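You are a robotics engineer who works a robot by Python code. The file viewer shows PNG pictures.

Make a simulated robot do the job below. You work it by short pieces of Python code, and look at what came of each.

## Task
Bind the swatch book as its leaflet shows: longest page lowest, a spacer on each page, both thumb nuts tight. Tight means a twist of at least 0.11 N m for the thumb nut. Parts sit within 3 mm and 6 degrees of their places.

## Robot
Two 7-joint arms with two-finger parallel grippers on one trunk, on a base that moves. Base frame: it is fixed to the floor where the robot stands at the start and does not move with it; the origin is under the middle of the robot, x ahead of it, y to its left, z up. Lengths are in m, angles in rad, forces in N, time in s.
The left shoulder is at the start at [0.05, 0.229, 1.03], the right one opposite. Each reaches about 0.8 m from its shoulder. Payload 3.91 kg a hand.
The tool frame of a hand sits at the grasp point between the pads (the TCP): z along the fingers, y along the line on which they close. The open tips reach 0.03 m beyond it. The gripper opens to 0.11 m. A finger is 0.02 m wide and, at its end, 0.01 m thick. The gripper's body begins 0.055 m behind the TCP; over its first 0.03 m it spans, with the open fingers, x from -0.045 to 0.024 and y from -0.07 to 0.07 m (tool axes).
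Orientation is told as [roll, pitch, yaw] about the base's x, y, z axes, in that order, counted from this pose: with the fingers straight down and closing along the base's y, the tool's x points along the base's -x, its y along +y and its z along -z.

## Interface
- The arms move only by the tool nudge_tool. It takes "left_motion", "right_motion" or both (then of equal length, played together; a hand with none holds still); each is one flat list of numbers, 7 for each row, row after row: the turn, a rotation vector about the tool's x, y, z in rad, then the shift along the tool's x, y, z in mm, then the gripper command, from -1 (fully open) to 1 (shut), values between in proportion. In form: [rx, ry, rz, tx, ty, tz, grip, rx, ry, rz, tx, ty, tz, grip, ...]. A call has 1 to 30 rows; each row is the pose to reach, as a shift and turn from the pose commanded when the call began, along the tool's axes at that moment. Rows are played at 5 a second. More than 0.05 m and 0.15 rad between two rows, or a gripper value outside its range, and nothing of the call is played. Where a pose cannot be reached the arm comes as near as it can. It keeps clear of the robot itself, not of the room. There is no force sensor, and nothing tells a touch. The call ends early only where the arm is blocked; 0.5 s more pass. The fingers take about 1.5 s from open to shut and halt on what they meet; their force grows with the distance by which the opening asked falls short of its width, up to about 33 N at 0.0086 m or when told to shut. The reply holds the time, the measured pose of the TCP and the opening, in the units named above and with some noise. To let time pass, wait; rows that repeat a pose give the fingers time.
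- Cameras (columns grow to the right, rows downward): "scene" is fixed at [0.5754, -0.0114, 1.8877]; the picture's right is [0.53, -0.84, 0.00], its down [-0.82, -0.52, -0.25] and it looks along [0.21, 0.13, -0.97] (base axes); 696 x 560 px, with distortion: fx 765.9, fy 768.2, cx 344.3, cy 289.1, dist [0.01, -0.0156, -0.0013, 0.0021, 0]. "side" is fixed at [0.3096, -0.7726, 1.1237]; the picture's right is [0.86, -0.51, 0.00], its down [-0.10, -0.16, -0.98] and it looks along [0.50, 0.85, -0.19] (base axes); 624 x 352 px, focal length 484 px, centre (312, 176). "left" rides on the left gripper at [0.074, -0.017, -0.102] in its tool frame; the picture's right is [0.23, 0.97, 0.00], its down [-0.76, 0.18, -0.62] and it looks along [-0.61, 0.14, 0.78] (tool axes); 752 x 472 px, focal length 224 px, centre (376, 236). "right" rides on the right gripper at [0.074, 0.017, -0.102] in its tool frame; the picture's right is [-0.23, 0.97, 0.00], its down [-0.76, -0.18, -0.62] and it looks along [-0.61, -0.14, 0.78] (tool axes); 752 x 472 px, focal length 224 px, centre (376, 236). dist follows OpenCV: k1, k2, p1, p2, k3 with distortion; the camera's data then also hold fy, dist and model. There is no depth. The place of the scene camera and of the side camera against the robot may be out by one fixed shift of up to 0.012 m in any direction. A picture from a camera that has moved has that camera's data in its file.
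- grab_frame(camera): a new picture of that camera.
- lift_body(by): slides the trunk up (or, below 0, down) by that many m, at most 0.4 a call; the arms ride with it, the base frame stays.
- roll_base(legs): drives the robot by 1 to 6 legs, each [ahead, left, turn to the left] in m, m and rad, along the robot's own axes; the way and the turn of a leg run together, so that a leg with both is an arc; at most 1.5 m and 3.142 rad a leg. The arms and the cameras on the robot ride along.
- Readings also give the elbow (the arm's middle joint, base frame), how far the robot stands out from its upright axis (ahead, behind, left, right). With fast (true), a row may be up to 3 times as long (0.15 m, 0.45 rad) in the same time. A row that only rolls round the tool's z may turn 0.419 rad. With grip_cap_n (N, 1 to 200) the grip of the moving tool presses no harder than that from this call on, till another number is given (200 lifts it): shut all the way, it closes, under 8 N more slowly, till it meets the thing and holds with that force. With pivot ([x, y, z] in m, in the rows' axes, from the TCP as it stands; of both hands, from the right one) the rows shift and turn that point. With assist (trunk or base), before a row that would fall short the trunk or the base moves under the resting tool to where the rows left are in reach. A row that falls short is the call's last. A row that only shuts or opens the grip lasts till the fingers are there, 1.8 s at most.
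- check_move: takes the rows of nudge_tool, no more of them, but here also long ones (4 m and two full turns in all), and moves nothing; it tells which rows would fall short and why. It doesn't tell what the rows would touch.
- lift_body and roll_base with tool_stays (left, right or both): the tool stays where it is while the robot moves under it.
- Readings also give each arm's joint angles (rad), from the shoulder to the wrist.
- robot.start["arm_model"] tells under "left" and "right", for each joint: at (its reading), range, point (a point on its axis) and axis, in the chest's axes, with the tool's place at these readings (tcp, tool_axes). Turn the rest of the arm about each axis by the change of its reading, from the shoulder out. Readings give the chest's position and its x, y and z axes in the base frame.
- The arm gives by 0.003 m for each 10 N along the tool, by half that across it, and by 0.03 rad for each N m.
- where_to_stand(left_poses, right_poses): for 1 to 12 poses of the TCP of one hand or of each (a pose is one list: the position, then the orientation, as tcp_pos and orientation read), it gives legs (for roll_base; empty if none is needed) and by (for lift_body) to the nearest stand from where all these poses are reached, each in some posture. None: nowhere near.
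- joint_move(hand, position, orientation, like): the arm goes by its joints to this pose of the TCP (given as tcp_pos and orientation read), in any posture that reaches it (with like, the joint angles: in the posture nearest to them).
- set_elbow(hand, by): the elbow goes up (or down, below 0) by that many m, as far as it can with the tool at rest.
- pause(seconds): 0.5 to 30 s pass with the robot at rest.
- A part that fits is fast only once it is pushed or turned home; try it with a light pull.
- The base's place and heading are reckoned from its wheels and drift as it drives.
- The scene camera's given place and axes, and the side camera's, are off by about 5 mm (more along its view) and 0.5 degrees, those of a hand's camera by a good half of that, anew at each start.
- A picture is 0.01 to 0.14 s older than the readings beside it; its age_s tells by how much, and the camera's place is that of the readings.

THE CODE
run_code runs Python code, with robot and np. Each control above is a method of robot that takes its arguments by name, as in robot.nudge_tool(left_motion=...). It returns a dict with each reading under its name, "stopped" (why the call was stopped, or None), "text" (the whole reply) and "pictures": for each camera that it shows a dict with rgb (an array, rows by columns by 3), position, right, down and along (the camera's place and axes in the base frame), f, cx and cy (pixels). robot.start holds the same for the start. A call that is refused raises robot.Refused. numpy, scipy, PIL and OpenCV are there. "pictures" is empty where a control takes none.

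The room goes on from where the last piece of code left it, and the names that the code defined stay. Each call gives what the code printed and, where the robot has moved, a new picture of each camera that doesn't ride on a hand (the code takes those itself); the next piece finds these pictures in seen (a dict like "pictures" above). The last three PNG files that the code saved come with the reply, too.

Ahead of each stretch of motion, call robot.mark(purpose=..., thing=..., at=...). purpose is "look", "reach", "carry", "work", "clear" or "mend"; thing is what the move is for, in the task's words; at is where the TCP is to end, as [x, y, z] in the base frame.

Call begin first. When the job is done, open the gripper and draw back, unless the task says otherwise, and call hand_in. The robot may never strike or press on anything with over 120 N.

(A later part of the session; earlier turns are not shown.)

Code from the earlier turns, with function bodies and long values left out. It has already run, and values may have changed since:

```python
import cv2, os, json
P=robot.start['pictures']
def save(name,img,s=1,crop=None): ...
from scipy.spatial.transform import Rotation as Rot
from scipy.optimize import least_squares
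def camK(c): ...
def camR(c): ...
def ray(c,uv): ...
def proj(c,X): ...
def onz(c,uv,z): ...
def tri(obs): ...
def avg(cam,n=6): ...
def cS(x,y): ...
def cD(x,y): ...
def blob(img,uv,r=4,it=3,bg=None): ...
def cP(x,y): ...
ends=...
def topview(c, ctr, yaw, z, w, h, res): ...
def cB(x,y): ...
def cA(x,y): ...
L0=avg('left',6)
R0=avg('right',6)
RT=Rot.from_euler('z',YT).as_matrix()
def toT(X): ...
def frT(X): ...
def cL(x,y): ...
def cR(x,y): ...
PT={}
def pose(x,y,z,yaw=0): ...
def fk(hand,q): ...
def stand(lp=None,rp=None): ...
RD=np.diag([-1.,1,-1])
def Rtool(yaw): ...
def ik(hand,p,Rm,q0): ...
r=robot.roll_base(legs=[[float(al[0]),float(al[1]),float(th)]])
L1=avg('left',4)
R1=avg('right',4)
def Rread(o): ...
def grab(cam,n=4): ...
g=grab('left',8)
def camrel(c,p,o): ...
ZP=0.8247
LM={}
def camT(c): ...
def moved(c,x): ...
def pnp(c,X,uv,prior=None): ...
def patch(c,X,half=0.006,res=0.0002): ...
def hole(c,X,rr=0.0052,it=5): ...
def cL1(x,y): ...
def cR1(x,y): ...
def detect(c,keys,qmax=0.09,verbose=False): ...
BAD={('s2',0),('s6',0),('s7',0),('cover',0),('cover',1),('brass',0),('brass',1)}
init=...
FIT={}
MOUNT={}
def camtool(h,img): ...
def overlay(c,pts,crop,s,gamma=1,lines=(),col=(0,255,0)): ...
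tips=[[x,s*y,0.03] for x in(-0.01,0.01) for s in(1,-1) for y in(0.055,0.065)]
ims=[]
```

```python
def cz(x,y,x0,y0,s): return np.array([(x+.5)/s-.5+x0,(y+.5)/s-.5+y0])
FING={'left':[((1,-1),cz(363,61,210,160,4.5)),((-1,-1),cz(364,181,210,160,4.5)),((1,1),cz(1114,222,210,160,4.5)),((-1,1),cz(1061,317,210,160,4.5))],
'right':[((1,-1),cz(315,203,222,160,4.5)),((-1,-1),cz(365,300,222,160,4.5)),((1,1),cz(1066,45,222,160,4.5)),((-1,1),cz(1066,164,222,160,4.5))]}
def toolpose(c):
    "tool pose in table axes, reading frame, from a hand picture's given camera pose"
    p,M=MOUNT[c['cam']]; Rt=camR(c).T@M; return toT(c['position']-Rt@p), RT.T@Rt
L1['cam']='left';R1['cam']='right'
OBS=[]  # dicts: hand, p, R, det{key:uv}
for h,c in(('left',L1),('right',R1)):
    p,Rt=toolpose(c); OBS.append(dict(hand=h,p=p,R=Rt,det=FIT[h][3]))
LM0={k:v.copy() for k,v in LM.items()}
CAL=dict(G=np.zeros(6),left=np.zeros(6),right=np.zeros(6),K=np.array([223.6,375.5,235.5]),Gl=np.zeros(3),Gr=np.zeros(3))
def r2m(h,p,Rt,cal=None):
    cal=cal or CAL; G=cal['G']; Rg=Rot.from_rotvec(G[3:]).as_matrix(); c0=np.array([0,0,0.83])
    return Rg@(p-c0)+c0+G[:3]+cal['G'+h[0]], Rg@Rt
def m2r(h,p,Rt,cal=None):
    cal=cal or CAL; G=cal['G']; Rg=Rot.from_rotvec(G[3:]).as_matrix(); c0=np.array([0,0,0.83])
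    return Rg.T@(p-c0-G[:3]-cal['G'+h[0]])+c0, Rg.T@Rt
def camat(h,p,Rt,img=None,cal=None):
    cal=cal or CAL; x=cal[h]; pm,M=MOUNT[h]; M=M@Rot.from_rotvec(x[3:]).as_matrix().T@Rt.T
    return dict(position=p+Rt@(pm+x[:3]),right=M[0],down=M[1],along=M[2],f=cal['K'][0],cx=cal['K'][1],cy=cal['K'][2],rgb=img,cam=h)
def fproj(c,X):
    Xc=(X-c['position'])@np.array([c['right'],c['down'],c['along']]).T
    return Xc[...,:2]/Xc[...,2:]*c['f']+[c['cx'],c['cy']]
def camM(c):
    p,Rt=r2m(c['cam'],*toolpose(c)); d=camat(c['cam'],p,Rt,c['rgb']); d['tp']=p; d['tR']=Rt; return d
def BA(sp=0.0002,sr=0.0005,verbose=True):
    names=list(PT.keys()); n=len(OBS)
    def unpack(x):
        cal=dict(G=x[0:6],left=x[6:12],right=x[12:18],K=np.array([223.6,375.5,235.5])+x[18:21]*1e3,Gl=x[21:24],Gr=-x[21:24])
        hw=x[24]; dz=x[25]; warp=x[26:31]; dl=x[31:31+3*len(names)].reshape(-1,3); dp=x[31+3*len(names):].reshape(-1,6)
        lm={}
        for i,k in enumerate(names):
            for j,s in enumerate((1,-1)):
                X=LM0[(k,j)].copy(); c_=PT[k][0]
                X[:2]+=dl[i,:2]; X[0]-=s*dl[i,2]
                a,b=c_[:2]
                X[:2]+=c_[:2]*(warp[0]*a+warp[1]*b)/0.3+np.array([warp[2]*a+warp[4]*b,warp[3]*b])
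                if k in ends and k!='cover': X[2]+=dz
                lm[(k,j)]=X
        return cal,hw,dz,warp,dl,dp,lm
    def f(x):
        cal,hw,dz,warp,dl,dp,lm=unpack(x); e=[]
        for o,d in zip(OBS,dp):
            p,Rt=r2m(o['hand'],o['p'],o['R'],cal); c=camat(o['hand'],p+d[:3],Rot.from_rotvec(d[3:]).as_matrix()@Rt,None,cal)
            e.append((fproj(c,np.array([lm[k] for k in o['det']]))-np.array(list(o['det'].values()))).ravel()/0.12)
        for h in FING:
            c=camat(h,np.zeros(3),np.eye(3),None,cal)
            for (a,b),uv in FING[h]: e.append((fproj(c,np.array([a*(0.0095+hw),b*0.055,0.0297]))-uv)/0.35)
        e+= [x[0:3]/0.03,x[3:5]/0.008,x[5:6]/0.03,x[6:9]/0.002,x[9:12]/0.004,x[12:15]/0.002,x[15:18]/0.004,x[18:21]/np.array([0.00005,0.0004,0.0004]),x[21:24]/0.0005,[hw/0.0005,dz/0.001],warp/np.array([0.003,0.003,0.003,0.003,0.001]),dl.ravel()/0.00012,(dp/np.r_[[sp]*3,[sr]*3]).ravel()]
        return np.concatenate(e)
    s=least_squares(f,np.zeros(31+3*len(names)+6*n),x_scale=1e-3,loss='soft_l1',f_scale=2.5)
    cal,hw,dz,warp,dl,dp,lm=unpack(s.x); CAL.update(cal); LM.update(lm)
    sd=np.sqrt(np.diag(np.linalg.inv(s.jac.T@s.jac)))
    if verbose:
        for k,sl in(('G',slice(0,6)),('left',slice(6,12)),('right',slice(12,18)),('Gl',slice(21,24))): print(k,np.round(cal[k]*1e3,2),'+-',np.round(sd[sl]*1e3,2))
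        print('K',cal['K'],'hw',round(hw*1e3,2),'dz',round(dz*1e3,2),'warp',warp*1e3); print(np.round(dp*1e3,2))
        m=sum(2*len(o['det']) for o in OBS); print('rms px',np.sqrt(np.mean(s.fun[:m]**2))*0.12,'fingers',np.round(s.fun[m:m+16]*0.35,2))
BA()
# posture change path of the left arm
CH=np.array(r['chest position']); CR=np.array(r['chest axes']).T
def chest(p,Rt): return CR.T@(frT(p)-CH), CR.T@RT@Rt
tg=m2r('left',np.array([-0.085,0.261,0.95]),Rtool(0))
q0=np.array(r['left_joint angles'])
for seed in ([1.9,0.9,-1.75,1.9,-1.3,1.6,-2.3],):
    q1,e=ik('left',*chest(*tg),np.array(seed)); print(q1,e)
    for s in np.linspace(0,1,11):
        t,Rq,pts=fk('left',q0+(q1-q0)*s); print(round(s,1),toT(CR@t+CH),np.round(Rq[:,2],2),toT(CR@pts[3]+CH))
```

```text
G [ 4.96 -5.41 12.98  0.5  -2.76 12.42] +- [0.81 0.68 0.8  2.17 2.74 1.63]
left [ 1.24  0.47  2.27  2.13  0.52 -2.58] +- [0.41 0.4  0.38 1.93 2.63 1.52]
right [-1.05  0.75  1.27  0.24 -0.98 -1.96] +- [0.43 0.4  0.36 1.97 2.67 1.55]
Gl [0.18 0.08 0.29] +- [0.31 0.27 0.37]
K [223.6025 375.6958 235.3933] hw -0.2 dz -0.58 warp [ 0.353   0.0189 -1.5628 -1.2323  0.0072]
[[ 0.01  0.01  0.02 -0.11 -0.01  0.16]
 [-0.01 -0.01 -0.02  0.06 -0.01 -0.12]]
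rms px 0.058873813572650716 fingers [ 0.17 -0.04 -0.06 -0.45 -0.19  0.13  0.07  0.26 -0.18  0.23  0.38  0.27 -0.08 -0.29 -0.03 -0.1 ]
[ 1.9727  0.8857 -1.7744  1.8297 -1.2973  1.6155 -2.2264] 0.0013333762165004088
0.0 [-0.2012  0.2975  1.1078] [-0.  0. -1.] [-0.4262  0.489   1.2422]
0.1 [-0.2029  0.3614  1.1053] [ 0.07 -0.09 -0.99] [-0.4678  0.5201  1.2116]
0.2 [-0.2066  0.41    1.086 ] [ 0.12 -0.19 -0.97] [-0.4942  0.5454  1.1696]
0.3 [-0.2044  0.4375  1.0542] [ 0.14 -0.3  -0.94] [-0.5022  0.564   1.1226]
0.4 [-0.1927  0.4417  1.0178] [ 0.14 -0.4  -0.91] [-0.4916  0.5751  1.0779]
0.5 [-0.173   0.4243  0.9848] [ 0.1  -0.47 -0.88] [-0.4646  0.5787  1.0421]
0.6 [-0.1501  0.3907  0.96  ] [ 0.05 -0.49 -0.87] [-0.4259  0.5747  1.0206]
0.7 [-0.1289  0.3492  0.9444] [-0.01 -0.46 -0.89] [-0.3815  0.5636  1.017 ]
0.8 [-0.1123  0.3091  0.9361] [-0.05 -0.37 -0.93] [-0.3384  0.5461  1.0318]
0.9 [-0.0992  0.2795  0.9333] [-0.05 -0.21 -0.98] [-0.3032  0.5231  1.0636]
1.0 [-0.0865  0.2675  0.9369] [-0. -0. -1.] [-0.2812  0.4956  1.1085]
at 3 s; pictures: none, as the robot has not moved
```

```python
CMD={}; ST={}; LAST={}
def Rst(s): return Rot.from_euler('xyz',s[3:6]).as_matrix()@RD
def state_of(h,p,Rt):
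    pm,Rm=r2m(h,p,Rt); return np.r_[pm,Rot.from_matrix(Rm@RD.T).as_euler('xyz')]
IDX=dict(x=0,y=1,z=2,rx=3,ry=4,yaw=5,w=6)
def cur(h):
    s=state_of(h,*CMD[h]); 
    if h in ST: s[5]+=2*np.pi*np.round((ST[h][5]-s[5])/(2*np.pi))
    return np.r_[s,ST[h][6] if h in ST else 0.11]
def traj(h,segs,n):
    s0=cur(h); t=(np.arange(n)+1)*0.2; S=np.tile(s0,(n,1)); last=s0.copy()
    for t0,T,d in segs:
        u=np.clip((t-t0)/T,0,1); k=0.5-0.5*np.cos(np.pi*u)
        if d.get('lin'): k=u
        for key,v in d.items():
            if key=='lin': continue
            i=IDX[key]; S[:,i]+=(v-last[i])*k; last[i]=v
    return S
def rows_of(h,S):
    p0,R0_=CMD[h]; out=[]
    for s in S:
        p,Rt=m2r(h,s[:3],Rst(s))
        out+=list(Rot.from_matrix(R0_.T@Rt).as_rotvec())+list(1e3*R0_.T@(p-p0))+[float(np.clip(1-2*s[6]/0.11,-1,1))]
    return [float(a) for a in out]
def world(h,s): return [round(float(a),4) for a in frT(m2r(h,np.array(s[:3]),RD)[0])]
def go(left=None,right=None,mark=None,check=False,**kw):
    pl={h:s for h,s in(('left',left),('right',right)) if s}
    n=int(np.ceil(max(t0+T for s in pl.values() for t0,T,_ in s)/0.2-1e-6))
    SS={h:traj(h,s,n) for h,s in pl.items()}
    args={h+'_motion':rows_of(h,S) for h,S in SS.items()}
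    for h,S in SS.items():
        st=np.linalg.norm(np.diff(np.vstack([cur(h)[:3],S[:,:3]]),axis=0),axis=1).max(); assert st<0.0495,(h,st)
    if check:
        print(robot.check_move(**args)['text']); return SS
    if mark: robot.mark(purpose=mark[0],thing=mark[1],at=world(mark[2],SS[mark[2]][-1]))
    r=robot.nudge_tool(**args,**kw); LAST['r']=r
    for h,S in SS.items(): ST[h]=S[-1].copy(); CMD[h]=m2r(h,S[-1][:3],Rst(S[-1]))
    if r['stopped']: print('STOPPED',r['text']); raise RuntimeError('stopped')
    return r
def look(h,n=4,show=True):
    c=grab(h,n); cm=camM(c); cm['rp'],cm['rR']=toolpose(c)
    s=state_of(h,cm['rp'],cm['rR']); c0=cur(h); s[5]+=2*np.pi*np.round((c0[5]-s[5])/(2*np.pi)); cm['s']=s
    if show: print(h,'at',np.round(s*1e3,1),'err',np.round((s-c0[:6])*1e3,1),'w',LAST['r'][h+'_width'])
    return cm
def recam(cm):
    h=cm['cam']; p,Rt=r2m(h,cm['rp'],cm['rR']); d=dict(cm); d.update(camat(h,p,Rt,cm['rgb'])); d['tp']=p; d['tR']=Rt; return d
CMD['right']=toolpose(R1); ST['right']=np.r_[state_of('right',*CMD['right']),0.11]
s=np.array([-0.078,0.261,0.94,0,0,0,0.11]); p,Rt=m2r('left',s[:3],Rst(s))
robot.mark(purpose='reach',thing='purple page',at=world('left',s))
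r=robot.joint_move(hand='left',position=[float(a) for a in frT(p)],orientation=[float(a) for a in Rot.from_matrix(RT@Rt@RD.T).as_euler('xyz')],like=[float(a) for a in q1]); LAST['r']=r
print(r['text']); CMD['left']=(p,Rt); ST['left']=s
L2=look('left'); R2=look('right')
save('a.png',overlay(L2,list(LM.values()),(0,0,752,330),2))
```

```text
clock: 7.4
left_tcp_pos: [0.7573, 0.3057, 0.9273]
left_orientation: [-0.003, 0.004, 0.303]
left_width: 0.1098
left_joint angles: [1.906, 0.88, -1.73, 1.805, -1.333, 1.621, -2.236]
left_elbow: [0.5009, 0.4599, 1.1019]
right_tcp_pos: [0.8141, -0.0043, 1.0991]
right_orientation: [0.001, 0.001, 0.312]
right_width: 0.1101
right_joint angles: [1.993, 0.412, -1.283, 1.539, -1.157, 2.012, -1.861]
right_elbow: [0.8023, -0.2734, 1.1552]
trunk travel left (down, up): [-0.25, 0.253]
robot x, y, heading: [0.3985, -0.0504, 0.313]
stands out: [0.498, 0.295, 0.521, 0.403]
chest position: [0.3994, -0.0498, 1.0298]
chest axes: [[0.9518, 0.3066, 0.0001], [-0.3066, 0.9518, 0.0], [-0.0001, 0.0, 1.0]]
left at [-77.3 260.6 940.8  -2.4   3.3  -3.8] err [ 0.7 -0.4  0.8 -2.4  3.3 -3.8] w 0.1098
right at [-116.4  -53.  1112.9    0.8   -0.9   10. ] err [ 0.3 -0.2  0.1  0.   0.  -0.1] w 0.1101
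at 7 s; pictures: scene, side, a.png
```

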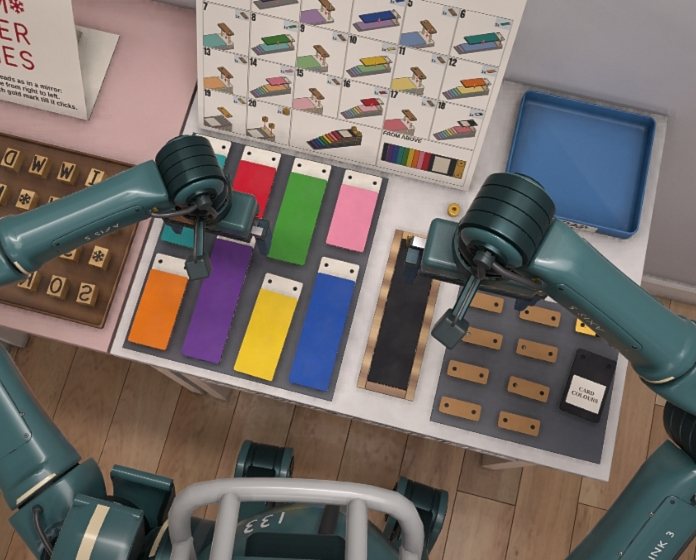

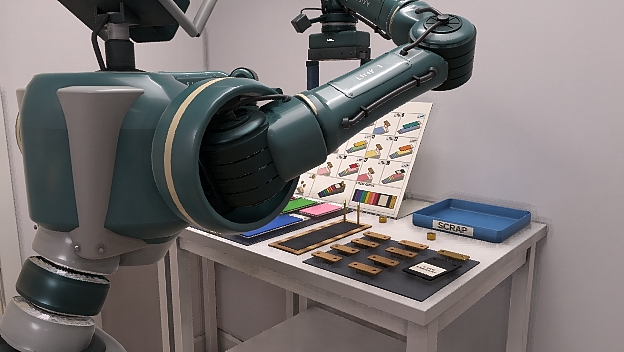

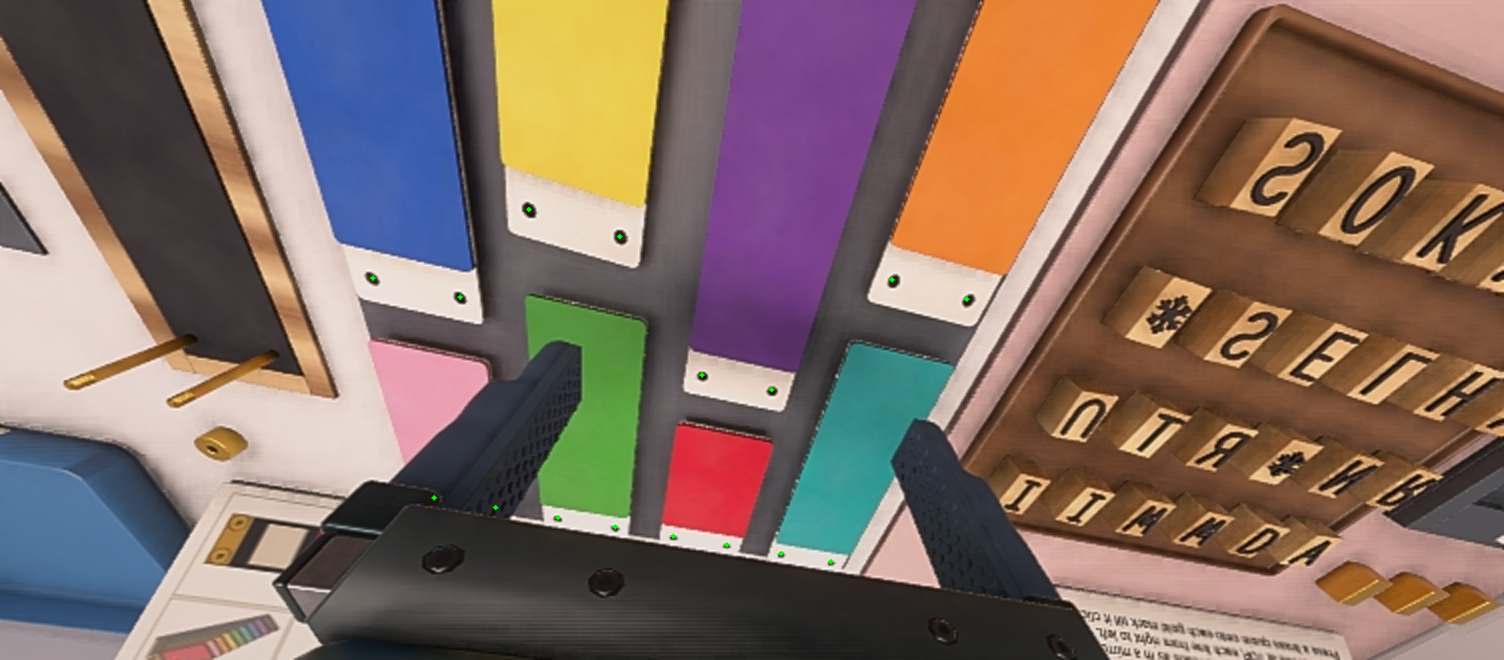

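```python
GONE=set()
def addobs(cm,verbose=False,qmax=0.09):
    det=detect(cm,[k for k in LM if k not in BAD and k[0] not in GONE],qmax,verbose)
    if len(det)>=2: OBS.append(dict(hand=cm['cam'],p=cm['rp'],R=cm['rR'],det=det))
    return det
addobs(L2,True); BA()
def part(k):
    a,b=LM[(k,0)],LM[(k,1)]; d=a-b; return (a+b)/2,np.arctan2(d[1],d[0])-np.pi/2
GP=0.032
c_,a=part('purple'); c2,a2=part('s8')
lseg=[(0.6,1.6,dict(x=c_[0]-GP*np.cos(a),y=c_[1]-GP*np.sin(a),z=0.868,yaw=a,rx=0,ry=0)),(0.4,1.2,dict(w=0.068))]
rseg=[(0,1.6,dict(x=c2[0],y=c2[1],yaw=a2,rx=0,ry=0)),(0.2,2.0,dict(z=0.872)),(0.4,1.2,dict(w=0.068))]
go(lseg,rseg,check=True);
```

```text
('teal', 0) [2.1 0.9 0. ] 0.007 5.43
('teal', 1) [1.87 0.72 0.  ] 0.007 5.61
('red', 0) [1.38 0.26 0.  ] 0.008 5.27
('red', 1) [1.85 0.25 0.  ] 0.008 5.32
('green', 0) [ 1.87 -0.06  0.  ] 0.007 5.68
('green', 1) [ 1.41 -0.32  0.  ] 0.007 5.77
('orange', 0) [0.49 1.27 0.  ] 0.004 5.7
('orange', 1) [0.49 1.12 0.  ] 0.002 5.76
('purple', 0) [0.82 0.59 0.  ] 0.023 5.68
('purple', 1) [0.75 0.37 0.  ] 0.019 5.57
('yellow', 0) [0.23 0.38 0.  ] 0.005 5.87
('yellow', 1) [0.3  0.12 0.  ] 0.002 5.79
('blue', 0) [ 0.49 -0.16  0.  ] 0.002 5.61
('blue', 1) [ 0.44 -0.37  0.  ] 0.002 5.77
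G [ 4.61 -6.01 11.83 -0.71 -0.44 12.13] +- [0.42 0.34 0.53 1.65 1.93 1.38]
left [ 1.53  0.21  2.58  1.85 -0.82 -3.3 ] +- [0.26 0.25 0.31 1.46 1.79 1.33]
right [-0.66  0.49  1.43 -0.99 -2.13 -2.08] +- [0.29 0.27 0.32 1.48 1.87 1.37]
Gl [ 0.22 -0.09  0.15] +- [0.28 0.22 0.3 ]
K [223.5927 375.5158 235.0332] hw -0.18 dz -0.69 warp [ 0.1384  0.034  -1.9499 -2.2785  0.0438]
[[-0.06  0.04  0.22  0.01 -0.3  -0.44]
 [-0.02  0.01 -0.01  0.09 -0.03 -0.13]
 [ 0.08 -0.04 -0.2  -0.11  0.26  0.68]]
rms px 0.06294104299460408 fingers [ 0.18 -0.07 -0.07 -0.47 -0.14  0.17  0.05  0.28 -0.17  0.25  0.4   0.28 -0.09 -0.3  -0.06 -0.13]
every row is in reach
at 7 s; pictures: scene, side
```

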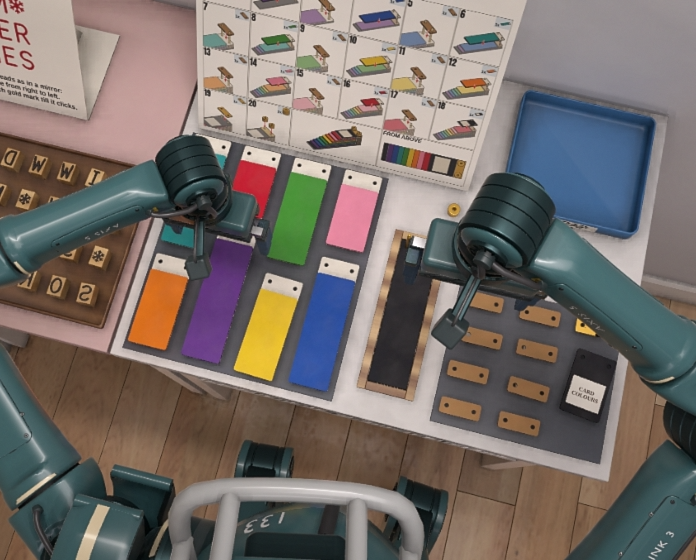

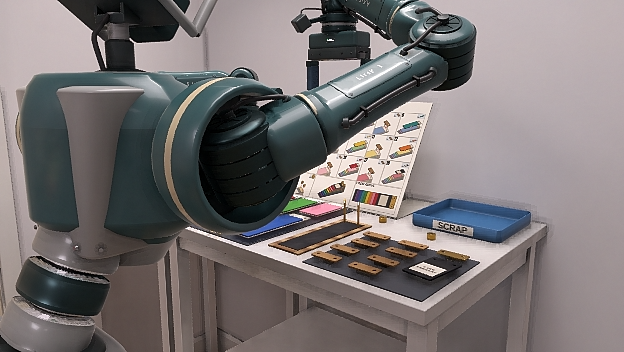

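```python
r=go(lseg,rseg,mark=('reach','purple page and first spacer','left')); print(r['text'])
L3=look('left'); R3=look('right')
addobs(L3,True); addobs(R3,True); BA(0.0003,0.001)
L3=recam(L3);R3=recam(R3)
save('a.png',overlay(L3,list(LM.values()),(0,0,752,330),2)); save('b.png',overlay(R3,list(LM.values()),(0,0,752,330),2))
```

```text
clock: 10.1
left_tcp_pos: [0.7579, 0.3063, 0.8559]
left_orientation: [-0.004, 0.001, 0.302]
left_width: 0.0677
left_joint angles: [1.777, 0.894, -1.784, 1.841, -1.459, 1.485, -2.222]
left_elbow: [0.5025, 0.4674, 1.0659]
right_tcp_pos: [0.7666, -0.1619, 0.8609]
right_orientation: [0.0, -0.004, 0.303]
right_width: 0.0679
right_joint angles: [1.838, 1.107, -1.773, 2.375, -1.466, 1.51, -1.881]
right_elbow: [0.7468, -0.4628, 1.0667]
left joints allow a turn about the tool's z of: [0.698, -5.236]
right joints allow a turn about the tool's z of: [4.887, -1.047]
trunk travel left (down, up): [-0.25, 0.253]
robot x, y, heading: [0.3985, -0.0504, 0.313]
stands out: [0.498, 0.295, 0.525, 0.558]
chest position: [0.399, -0.0496, 1.0291]
chest axes: [[0.9518, 0.3066, 0.0], [-0.3066, 0.9518, 0.0], [0.0, 0.0, 1.0]]
left at [-74.4 260.9 867.7  -3.5  -0.3  -3.8] err [-0.3  0.5 -0.3 -3.5 -0.3 -3.9] w 0.0677
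right at [-208.3 -189.   872.5    2.    -3.5    3.2] err [ 0.4 -0.8  0.5  2.  -3.5  4. ] w 0.0679
('orange', 0) [0.9  0.31 0.  ] 0.004 5.7
('orange', 1) [0.96 0.46 0.  ] 0.009 5.77
('purple', 0) [0.54 0.33 0.  ] 0.103 5.93
('purple', 1) [0.61 0.46 0.  ] 0.081 5.85
('yellow', 0) [0.75 0.52 0.  ] 0.007 5.84
('yellow', 1) [0.86 0.55 0.  ] 0.001 5.9
('blue', 0) [0.85 0.5  0.  ] 0.001 5.69
('blue', 1) [0.82 0.51 0.  ] 0.002 5.76
('green', 0) [-1.81 -0.85  0.  ] 0.075 5.95
('green', 1) [-0.95 -0.79  0.  ] 0.03 5.46
('pink', 0) [-1.22 -0.98  0.  ] 0.013 5.64
('blue', 0) [-0.77 -1.14  0.  ] 0.004 5.56
('blue', 1) [-0.89 -1.08  0.  ] 0.003 5.66
('s3', 0) [-0.74 -0.73  0.  ] 0.009 5.77
('s4', 0) [-0.65 -0.8   0.  ] 0.015 5.83
('s4', 1) [-0.6 -0.7  0. ] 0.041 5.79
('s7', 1) [-0.92 -0.39  0.  ] 0.025 5.65
('s8', 0) [-0.58 -0.41  0.  ] 0.057 5.93
('s8', 1) [-0.57 -0.35  0.  ] 0.06 5.76
G [ 4.36 -5.95 12.13 -1.33  0.48 12.02] +- [0.34 0.29 0.39 1.33 1.5  1.31]
left [ 1.57  0.09  2.6   0.95 -1.46 -3.52] +- [0.27 0.26 0.31 1.32 1.61 1.33]
right [-0.65  0.54  1.44 -0.74 -2.72 -2.05] +- [0.27 0.26 0.32 1.35 1.59 1.34]
Gl [ 0.   -0.17  0.1 ] +- [0.29 0.2  0.29]
K [223.6006 375.5518 235.1325] hw -0.18 dz -0.78 warp [-0.0242 -0.0948 -1.7259 -1.559   0.1205]
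[[ 0.    0.16  0.32 -0.28 -0.64 -0.57]
 [-0.18 -0.18 -0.11  0.47 -0.11 -0.05]
 [ 0.48  0.08 -0.28 -0.18  0.49  0.94]
 [-0.49 -0.28 -0.01  0.1  -0.04  0.39]
 [ 0.18  0.22  0.09 -0.11 -0.06 -0.47]]
rms px 0.06680152080438138 fingers [ 0.18 -0.04 -0.06 -0.45 -0.14  0.16  0.05  0.26 -0.19  0.24  0.39  0.27 -0.09 -0.31 -0.06 -0.14]
at 10 s; pictures: scene, side, a.png, b.png
```

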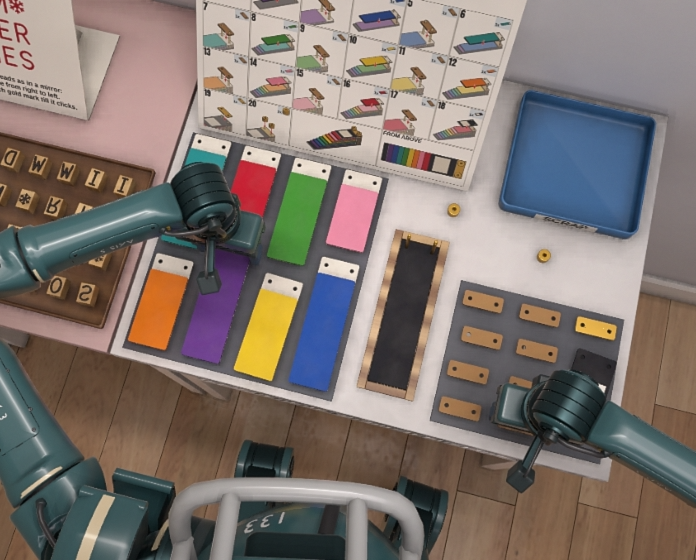

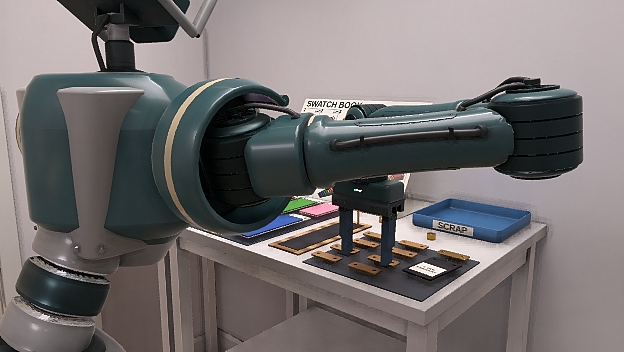

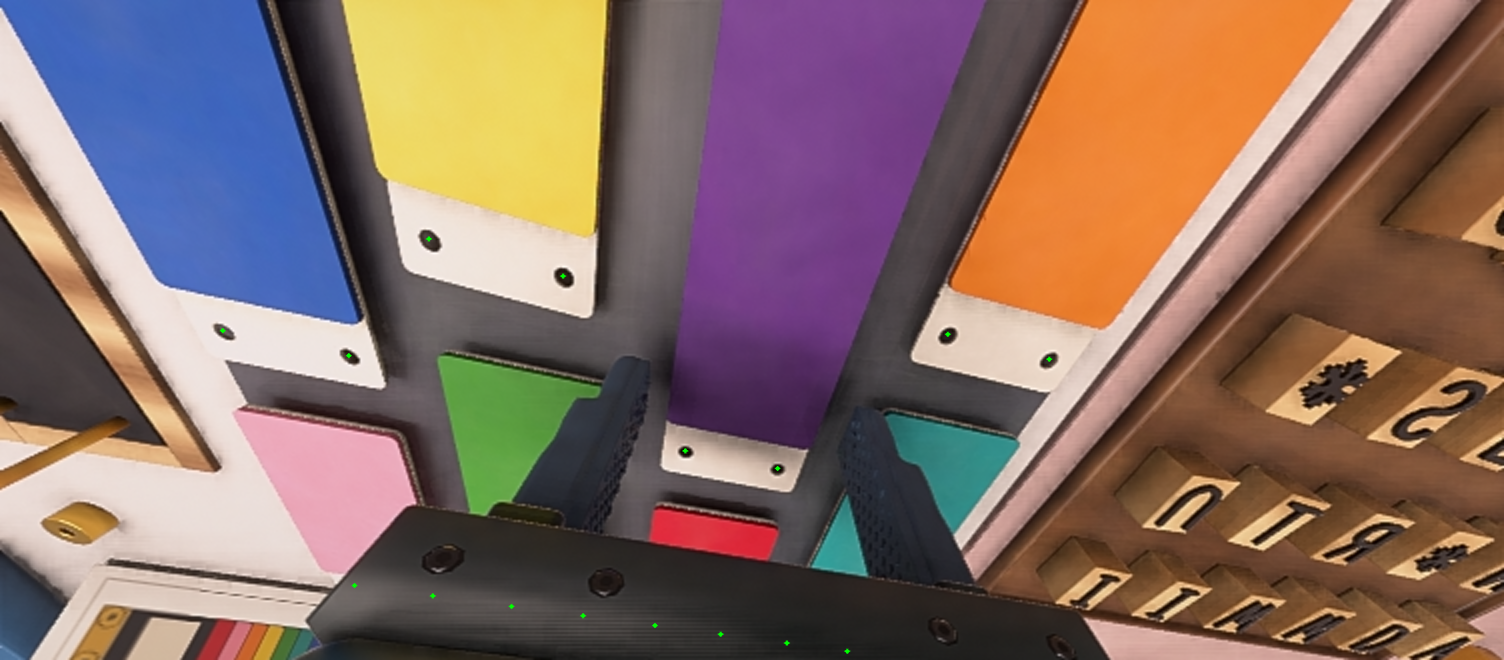

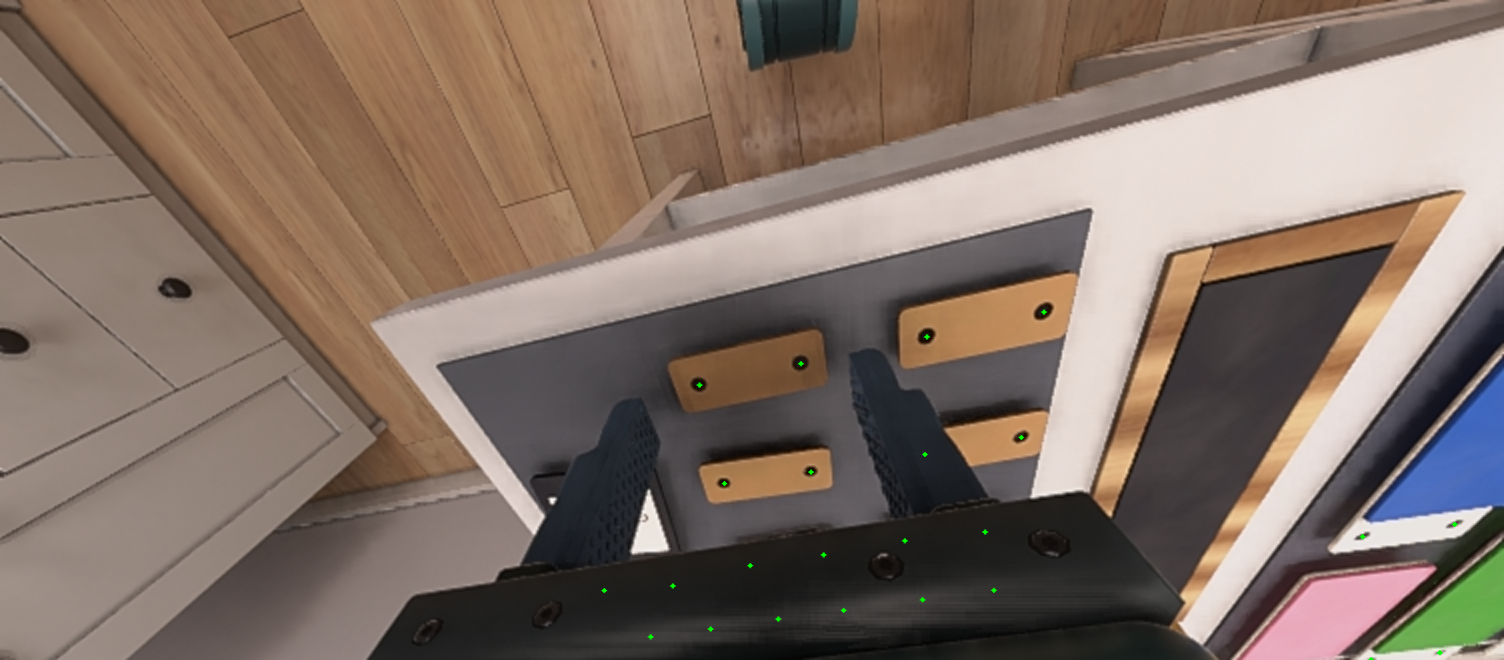

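```python
c_,a=part('purple'); c2,a2=part('s8')
lseg=[(0,0.8,dict(x=c_[0]-GP*np.cos(a)+0.0005,y=c_[1]-GP*np.sin(a),z=c_[2]+0.0243,yaw=a+0.003,rx=0.003)),(1.0,0.2,dict(w=0.05))]
rseg=[(0,0.8,dict(x=c2[0]-0.0005,y=c2[1]+0.0004,z=c2[2]+0.024,yaw=a2-0.003,rx=-0.002,ry=0.002)),(1.0,0.2,dict(w=0.05))]
r=go(lseg,rseg,mark=('reach','purple page and first spacer','left')); print(r['clock'])
L4=look('left'); R4=look('right')
save('a.png',np.vstack([overlay(L4,list(LM.values()),(270,150,490,290),6,0.8),overlay(R4,list(LM.values()),(270,140,490,260),6,0.8)]))
```

```text
12.0
left at [-74.  260.6 847.1   3.6   2.5  -2. ] err [-0.3  0.1 -1.2  0.6  1.6 -3.9] w 0.0556
right at [-208.8 -187.4  847.7   -1.3    4.9   -2.1] err [ 0.4  0.5 -1.   0.7  2.9  1.6] w 0.0557
at 12 s; pictures: scene, side, a.png
```

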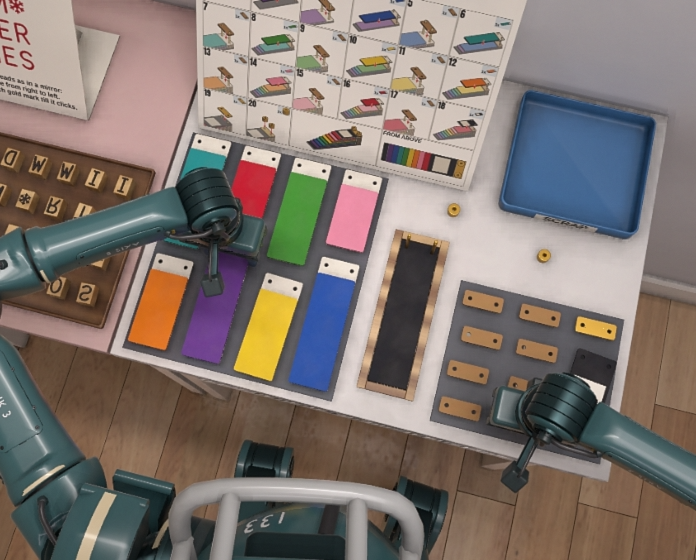

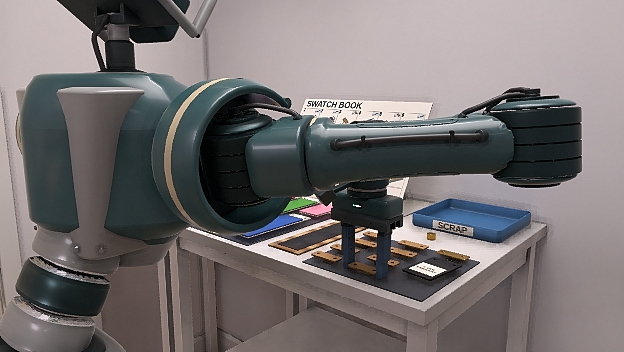

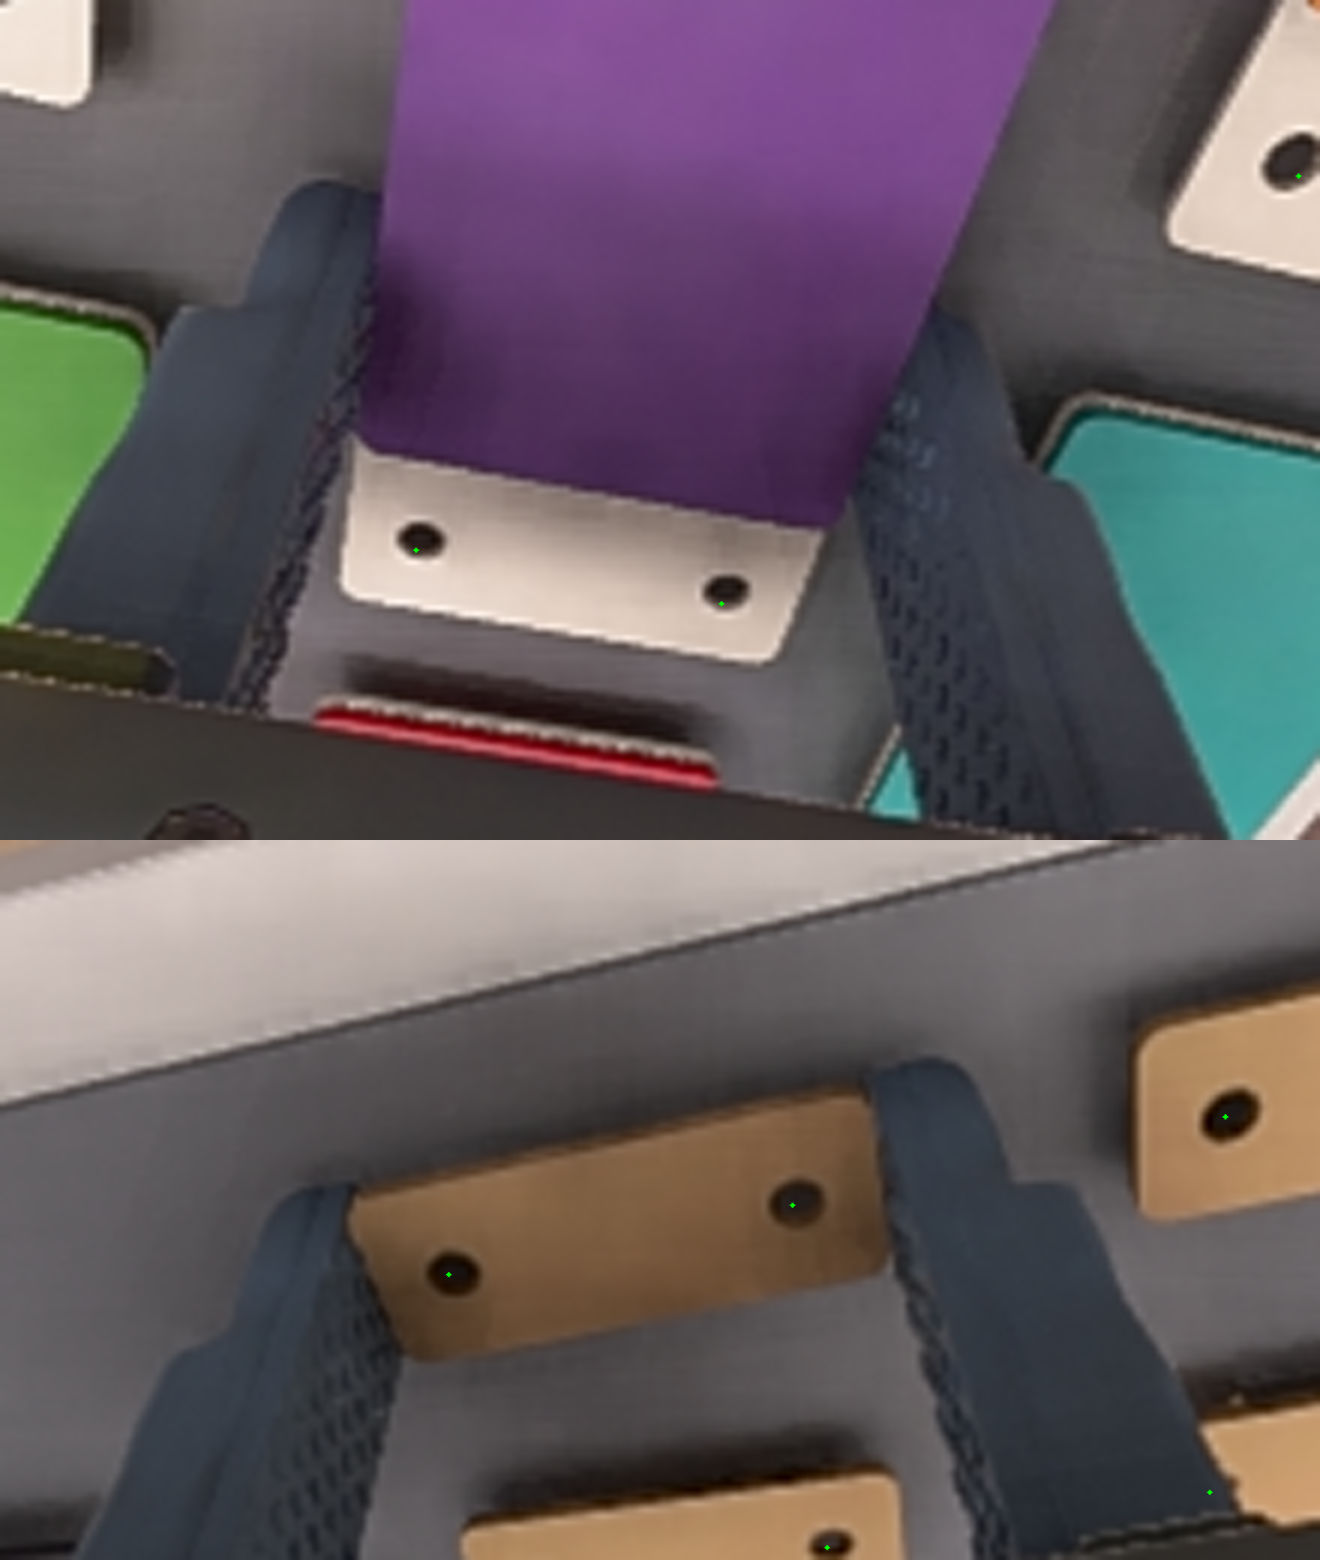

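```python
def locate(cm,verbose=False,skip=(),sp=0.001,sr=0.003):
    "refine the tool pose of a hand picture from landmarks"
    h=cm['cam']; cm=recam(cm); p0,R0_=cm['tp'],cm['tR']; c=cm
    for it in range(2):
        det=detect(c,[k for k in LM if k not in BAD and k[0] not in GONE and k[0] not in skip],0.09,verbose and it==1)
        if not det: print('no landmarks'); return cm
        X=np.array([LM[k] for k in det]); uv=np.array(list(det.values()))
        mk=lambda x: camat(h,p0+x[:3],Rot.from_rotvec(x[3:]).as_matrix()@R0_,cm['rgb'])
        s=least_squares(lambda x: np.r_[(fproj(mk(x),X)-uv).ravel()/0.12,x[:3]/sp,x[3:]/sr],np.zeros(6),x_scale=1e-3,loss='soft_l1',f_scale=2.5)
        c=dict(cm); c.update(mk(s.x)); c['tp']=p0+s.x[:3]; c['tR']=Rot.from_rotvec(s.x[3:]).as_matrix()@R0_
    sd=np.sqrt(np.diag(np.linalg.inv(s.jac.T@s.jac))); c['det']=det; c['dx']=s.x
    print(h,'n',len(det),'corr',np.round(s.x*1e3,2),'sd',np.round(sd*1e3,2),'rms',round(0.12*np.sqrt(np.mean(s.fun[:-6]**2)),3))
    return c
L4c=locate(L4,True,('purple',)); R4c=locate(R4,True,('s8',))
for h,c in(('left',L4c),('right',R4c)):
    print('reading',r2m(h,toT(r[h+'_tcp_pos']),np.eye(3))[0],'campose',c['s'][:3],'true',c['tp'],'cmd',cur(h)[:3])
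L4b=look('left'); print(np.abs(L4b['rgb']-L4['rgb']).mean())
for c,k in((L4c,'purple'),(R4c,'s8')):
    for j in(0,1):
        hh=hole(c,LM[(k,j)],0.0045); print(k,(hh[0]-LM[(k,j)])*1e3,'tool',1e3*c['tR'].T@(hh[0]-c['tp']),hh[2:])
```

```text
('orange', 0) [-0.   -0.03  0.  ] 0.005 5.85
('orange', 1) [0.   0.03 0.  ] 0.009 5.86
('yellow', 0) [-0.03  0.    0.  ] 0.004 5.92
('yellow', 1) [ 0.03 -0.02  0.  ] 0.001 5.96
('blue', 0) [-0.01  0.02  0.  ] 0.001 5.81
('blue', 1) [ 0.   -0.01  0.  ] 0.002 5.86
left n 6 corr [ 0.77  0.56  1.09  1.17 -0.9  -0.67] sd [0.06 0.06 0.08 0.81 2.23 0.31] rms 0.028
('green', 1) [-0.32  0.07  0.  ] 0.092 5.9
('pink', 0) [0.29 0.04 0.  ] 0.015 5.43
('pink', 1) [ 4.3  -6.43  0.  ] 0.562 6.77
('blue', 1) [-0.22 -0.1   0.  ] 0.004 5.56
('s3', 0) [0.06 0.07 0.  ] 0.009 5.81
('s4', 0) [0.01 0.01 0.  ] 0.013 5.91
('s4', 1) [ 0.   -0.06  0.  ] 0.041 5.87
('s7', 1) [-0.05  0.04  0.  ] 0.032 5.73
right n 6 corr [-0.21 -0.58  0.24  0.24 -1.53 -0.13] sd [0.08 0.07 0.12 0.73 0.87 0.3 ] rms 0.072
reading [-0.0743  0.2615  0.8471] campose [-0.074   0.2606  0.8471] true [-0.0732  0.2611  0.8481] cmd [-0.0736  0.2605  0.8482]
reading [-0.2094 -0.188   0.8477] campose [-0.2088 -0.1874  0.8477] true [-0.209 -0.188  0.848] cmd [-0.2092 -0.188   0.8487]
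left at [-74.  260.6 847.1   3.6   2.5  -2. ] err [-0.3  0.1 -1.2  0.6  1.6 -3.9] w 0.0556
0.91936636
purple [-0.7596  0.9343  0.    ] tool [-30.3252  19.2345  24.2709] (np.float32(0.17206869), np.float32(0.0060020983))
purple [-0.1816  1.0995  0.    ] tool [-30.9606 -18.5982  24.0908] (np.float32(0.12612006), np.float32(0.0058233174))
s8 [0.126  0.0445 0.    ] tool [-0.4734 18.7058 23.2622] (np.float32(0.1375461), np.float32(0.005927206))
s8 [ 0.3705 -0.552   0.    ] tool [ -0.7774 -19.8899  23.3015] (np.float32(0.18615997), np.float32(0.006244476))
at 12 s; pictures: none, as the robot has not moved
```

```python
from scipy.ndimage import map_coordinates, gaussian_filter
def hole2(c,X,ax=None,it=3,ch=0,r0=0.003):
    "circle fit of a dark hole in the plane through X (axes ax)"
    X=np.array(X,float); ax=np.eye(3)[:2] if ax is None else ax
    g=c['rgb'][...,ch].astype(float); ang=np.arange(36)*np.pi/18; rs=np.arange(0.0010,0.0056,0.0001)*(r0/0.003)
    D=np.c_[np.cos(ang),np.sin(ang)]
    for i in range(it):
        pts=X+(rs[None,:,None]*(D@ax)[:,None,:]); uv=fproj(c,pts)
        if uv[...,0].min()<1 or uv[...,1].min()<1 or uv[...,0].max()>g.shape[1]-2 or uv[...,1].max()>g.shape[0]-2: return None
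        v=map_coordinates(g,[uv[...,1],uv[...,0]],order=1)
        bg=v[:,-9:].mean(1); lo=v[:,:8].min(1); rr=np.full(36,np.nan)
        for a in range(36):
            if bg[a]-lo[a]<0.25*bg[a] or bg[a]<25: continue
            th=(bg[a]+lo[a])/2; j=np.where(v[a]<th)[0]
            if len(j)==0 or j[-1]>=len(rs)-4: continue
            j=j[-1]; rr[a]=rs[j]+(th-v[a,j])/(v[a,j+1]-v[a,j])*(rs[1]-rs[0])
        ok=np.isfinite(rr)
        if ok.sum()<20: return None
        Q=D[ok]*rr[ok,None]
        s=least_squares(lambda x:(np.linalg.norm(Q-x[:2],axis=1)-x[2])*1e3,[0,0,r0],loss='soft_l1',f_scale=0.15,x_scale=1e-3)
        X=X+s.x[:2]@ax
    return X,fproj(c,X),float(np.sqrt(np.mean(s.fun**2))),2*s.x[2],int(ok.sum())
def inhand(cm,x0,z0,fixz=True,ch=0):
    "holes of the held part in the tool frame"
    h=cm['cam']; ct=camat(h,np.zeros(3),np.eye(3),cm['rgb']); out=[]
    for s in(1,-1):
        X=np.array([x0,s*0.019,z0]); hh=hole(ct,X,0.0048); 
        if hh is not None: X=hh[0]
        out.append(hole2(ct,X,ch=ch))
    Hh=np.array([o[0] for o in out]); d=Hh[0]-Hh[1]
    print(h,'holes in tool',np.round(Hh.mean(0)*1e3,2),'sp %.2f yaw %.1f mrad'%(1e3*np.linalg.norm(d),1e3*np.arctan2(d[0],d[1])),[(round(o[2],2),round(o[3]*1e3,2),o[4]) for o in out])
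    return Hh
HL=inhand(L4,-0.031,0.0242); HR=inhand(R4,-0.0005,0.0233)
for c,k in((L4c,'purple'),(R4c,'s8')):
    for j in(0,1):
        hh=hole2(c,LM[(k,j)]); print(k,(hh[0]-LM[(k,j)])*1e3)
L1m=camM(dict(L1,cam='left'));L1m['rp'],L1m['rR']=toolpose(L1)
R1m=camM(dict(R1,cam='right'));R1m['rp'],R1m['rR']=toolpose(R1)
L1c=locate(L1m);R1c=locate(R1m);L2c=locate(L2);L3c=locate(L3)
POST=np.array([[0,0.019],[0,-0.019]]); ZT=0.868; ZB=0.8175
def postlines(): return [[[*p,ZB],[*p,ZT]] for p in POST]
save('a.png',np.vstack([overlay(L2c,[],(20,150,170,240),9,0.8,postlines()),overlay(L3c,[],(0,185,150,275),9,0.8,postlines())]))
```

```text
left holes in tool [-31.08   0.27  24.2 ] sp 37.97 yaw 14.1 mrad [(0.07, np.float64(5.49), 36), (0.06, np.float64(5.45), 36)]
right holes in tool [-0.31 -0.43 23.3 ] sp 37.90 yaw 5.6 mrad [(0.07, np.float64(5.58), 36), (0.04, np.float64(5.63), 36)]
purple [-0.2079  0.9699  0.    ]
purple [0.1139 0.9787 0.    ]
s8 [-0.1703 -0.1434  0.    ]
s8 [ 0.0064 -0.0441  0.    ]
left n 26 corr [-0.02  0.18  0.34 -0.27 -0.7  -0.58] sd [0.26 0.19 0.21 0.47 0.66 0.29] rms 0.071
right n 26 corr [-0.27 -0.28 -0.19  0.73 -0.43 -0.02] sd [0.23 0.18 0.13 0.48 0.76 0.15] rms 0.054
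left n 14 corr [ 0.54  0.08 -0.28 -0.26  0.87  0.98] sd [0.1  0.14 0.1  0.89 0.78 0.37] rms 0.062
left n 7 corr [-0.54 -0.32  0.02  0.53 -1.15  0.52] sd [0.1  0.07 0.07 0.77 1.96 0.35] rms 0.036
at 12 s; pictures: a.png
```

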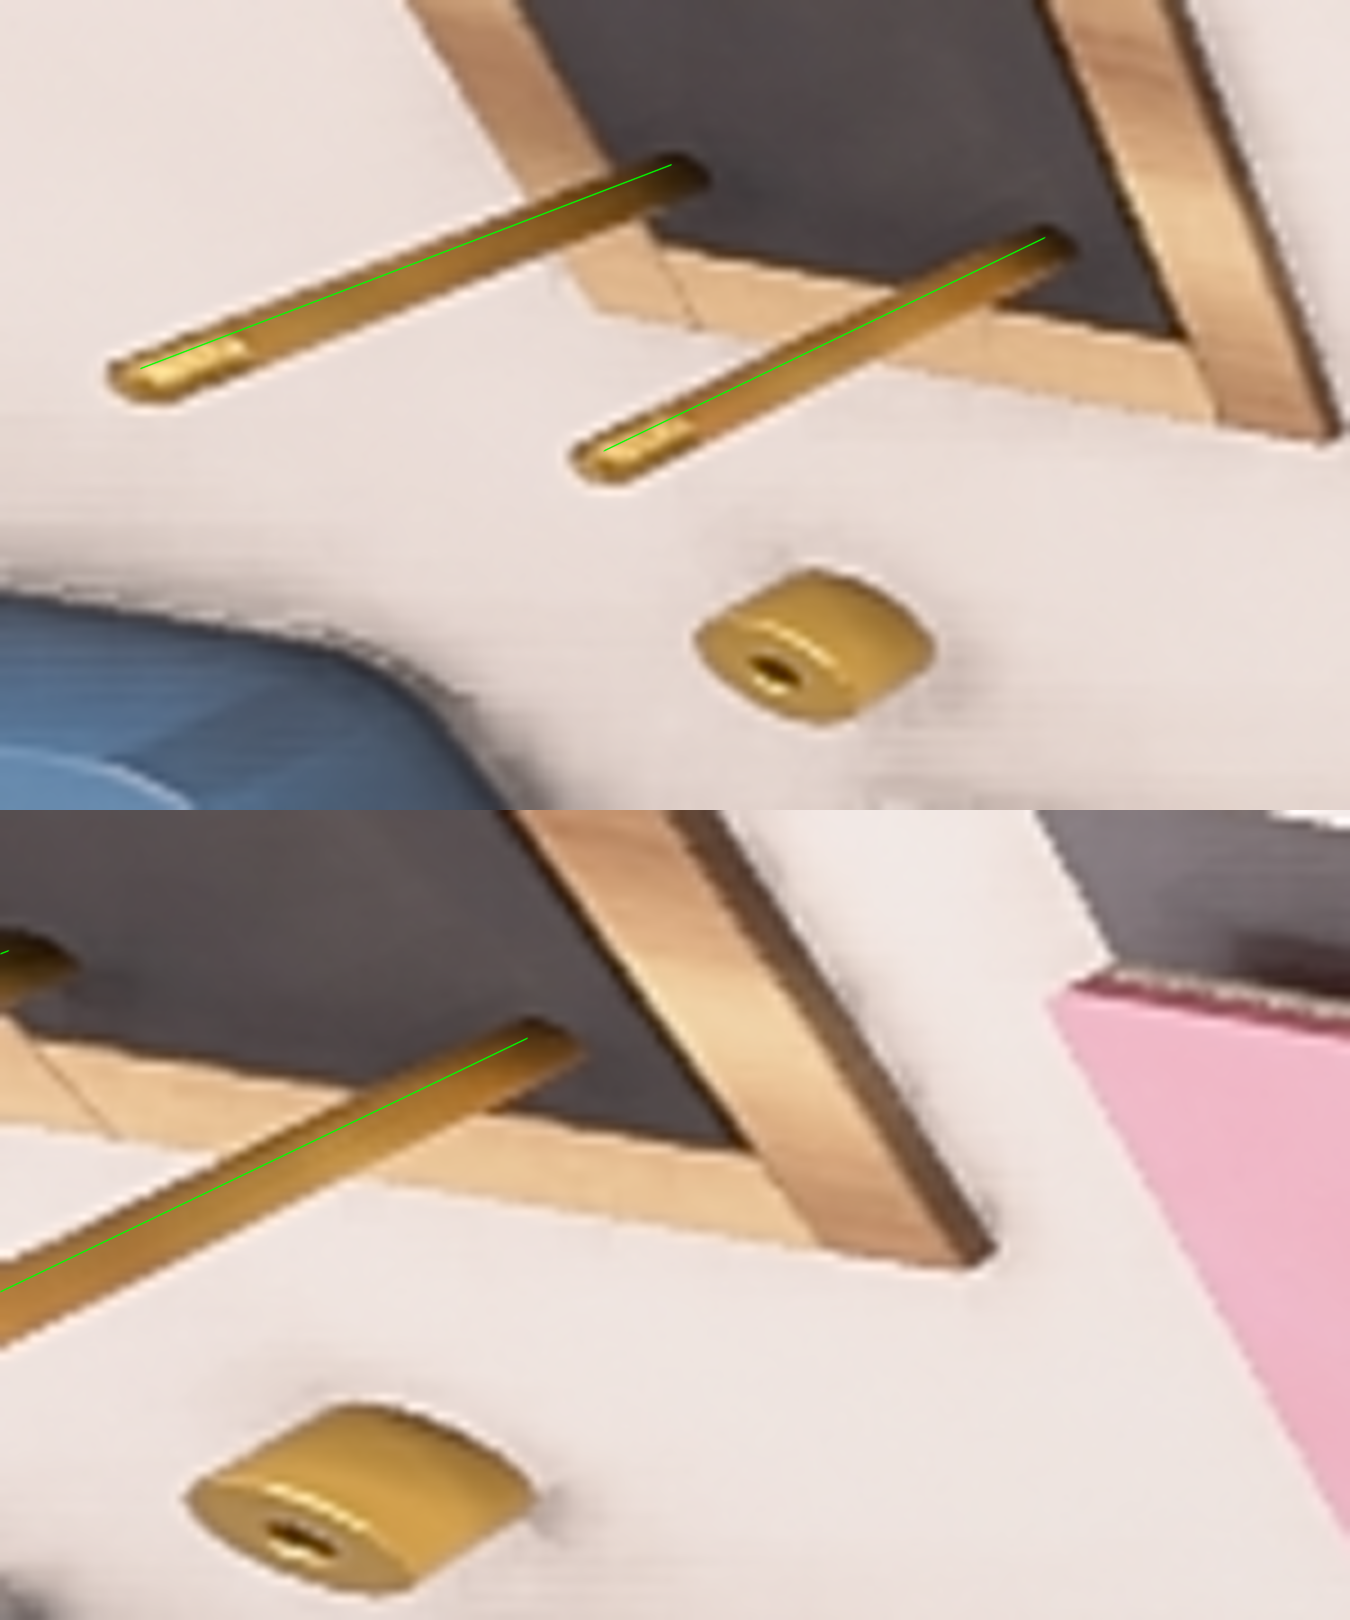

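```python
GONE|={'purple','s8'}
lseg=[(0,1.2,dict(z=0.903)),(0.6,2.0,dict(x=-0.060,y=0.0,yaw=-0.010,rx=0,ry=0))]
rseg=[(0,1.2,dict(z=0.905)),(0.6,1.8,dict(x=-0.03,y=-0.19,yaw=0,rx=0,ry=0))]
r=go(lseg,rseg,mark=('carry','purple page','left')); print(r['clock'])
L5=look('left',6); R5=look('right',6)
L5c=locate(L5); R5c=locate(R5)
HL=inhand(L5,-0.031,0.0242); HR=inhand(R5,-0.0005,0.0233)
save('a.png',np.vstack([overlay(L5c,list(LM.values()),(0,0,752,330),2,1,postlines()),overlay(R5c,list(LM.values()),(0,0,752,330),2,1,postlines())]))
save('b.png',overlay(L5c,[],(310,215,430,290),11,0.8,postlines()))
```

```text
14.9
left at [-60.3  -1.3 902.1  -1.1   1.7 -10.1] err [-0.3 -1.3 -0.9 -1.1  1.7 -0.1] w 0.0556
right at [ -29.8 -190.5  904.3   -0.6    1.2   -1.6] err [ 0.2 -0.5 -0.7 -0.6  1.2 -1.6] w 0.0553
left n 13 corr [-0.76 -0.05 -0.27  1.68  1.06  0.19] sd [0.06 0.07 0.04 0.26 0.7  0.14] rms 0.103
right n 8 corr [-0.82 -0.31  0.16  2.   -0.4  -0.75] sd [0.18 0.12 0.18 1.28 2.12 0.24] rms 0.083
Traceback (most recent call last):
  File "code21", line 8, in <module>
    HL=inhand(L5,-0.031,0.0242); HR=inhand(R5,-0.0005,0.0233)
  File "code20", line 31, in inhand
    Hh=np.array([o[0] for o in out]); d=Hh[0]-Hh[1]
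                 ~^^^
TypeError: 'NoneType' object is not subscriptable
at 15 s; pictures: scene, side
```

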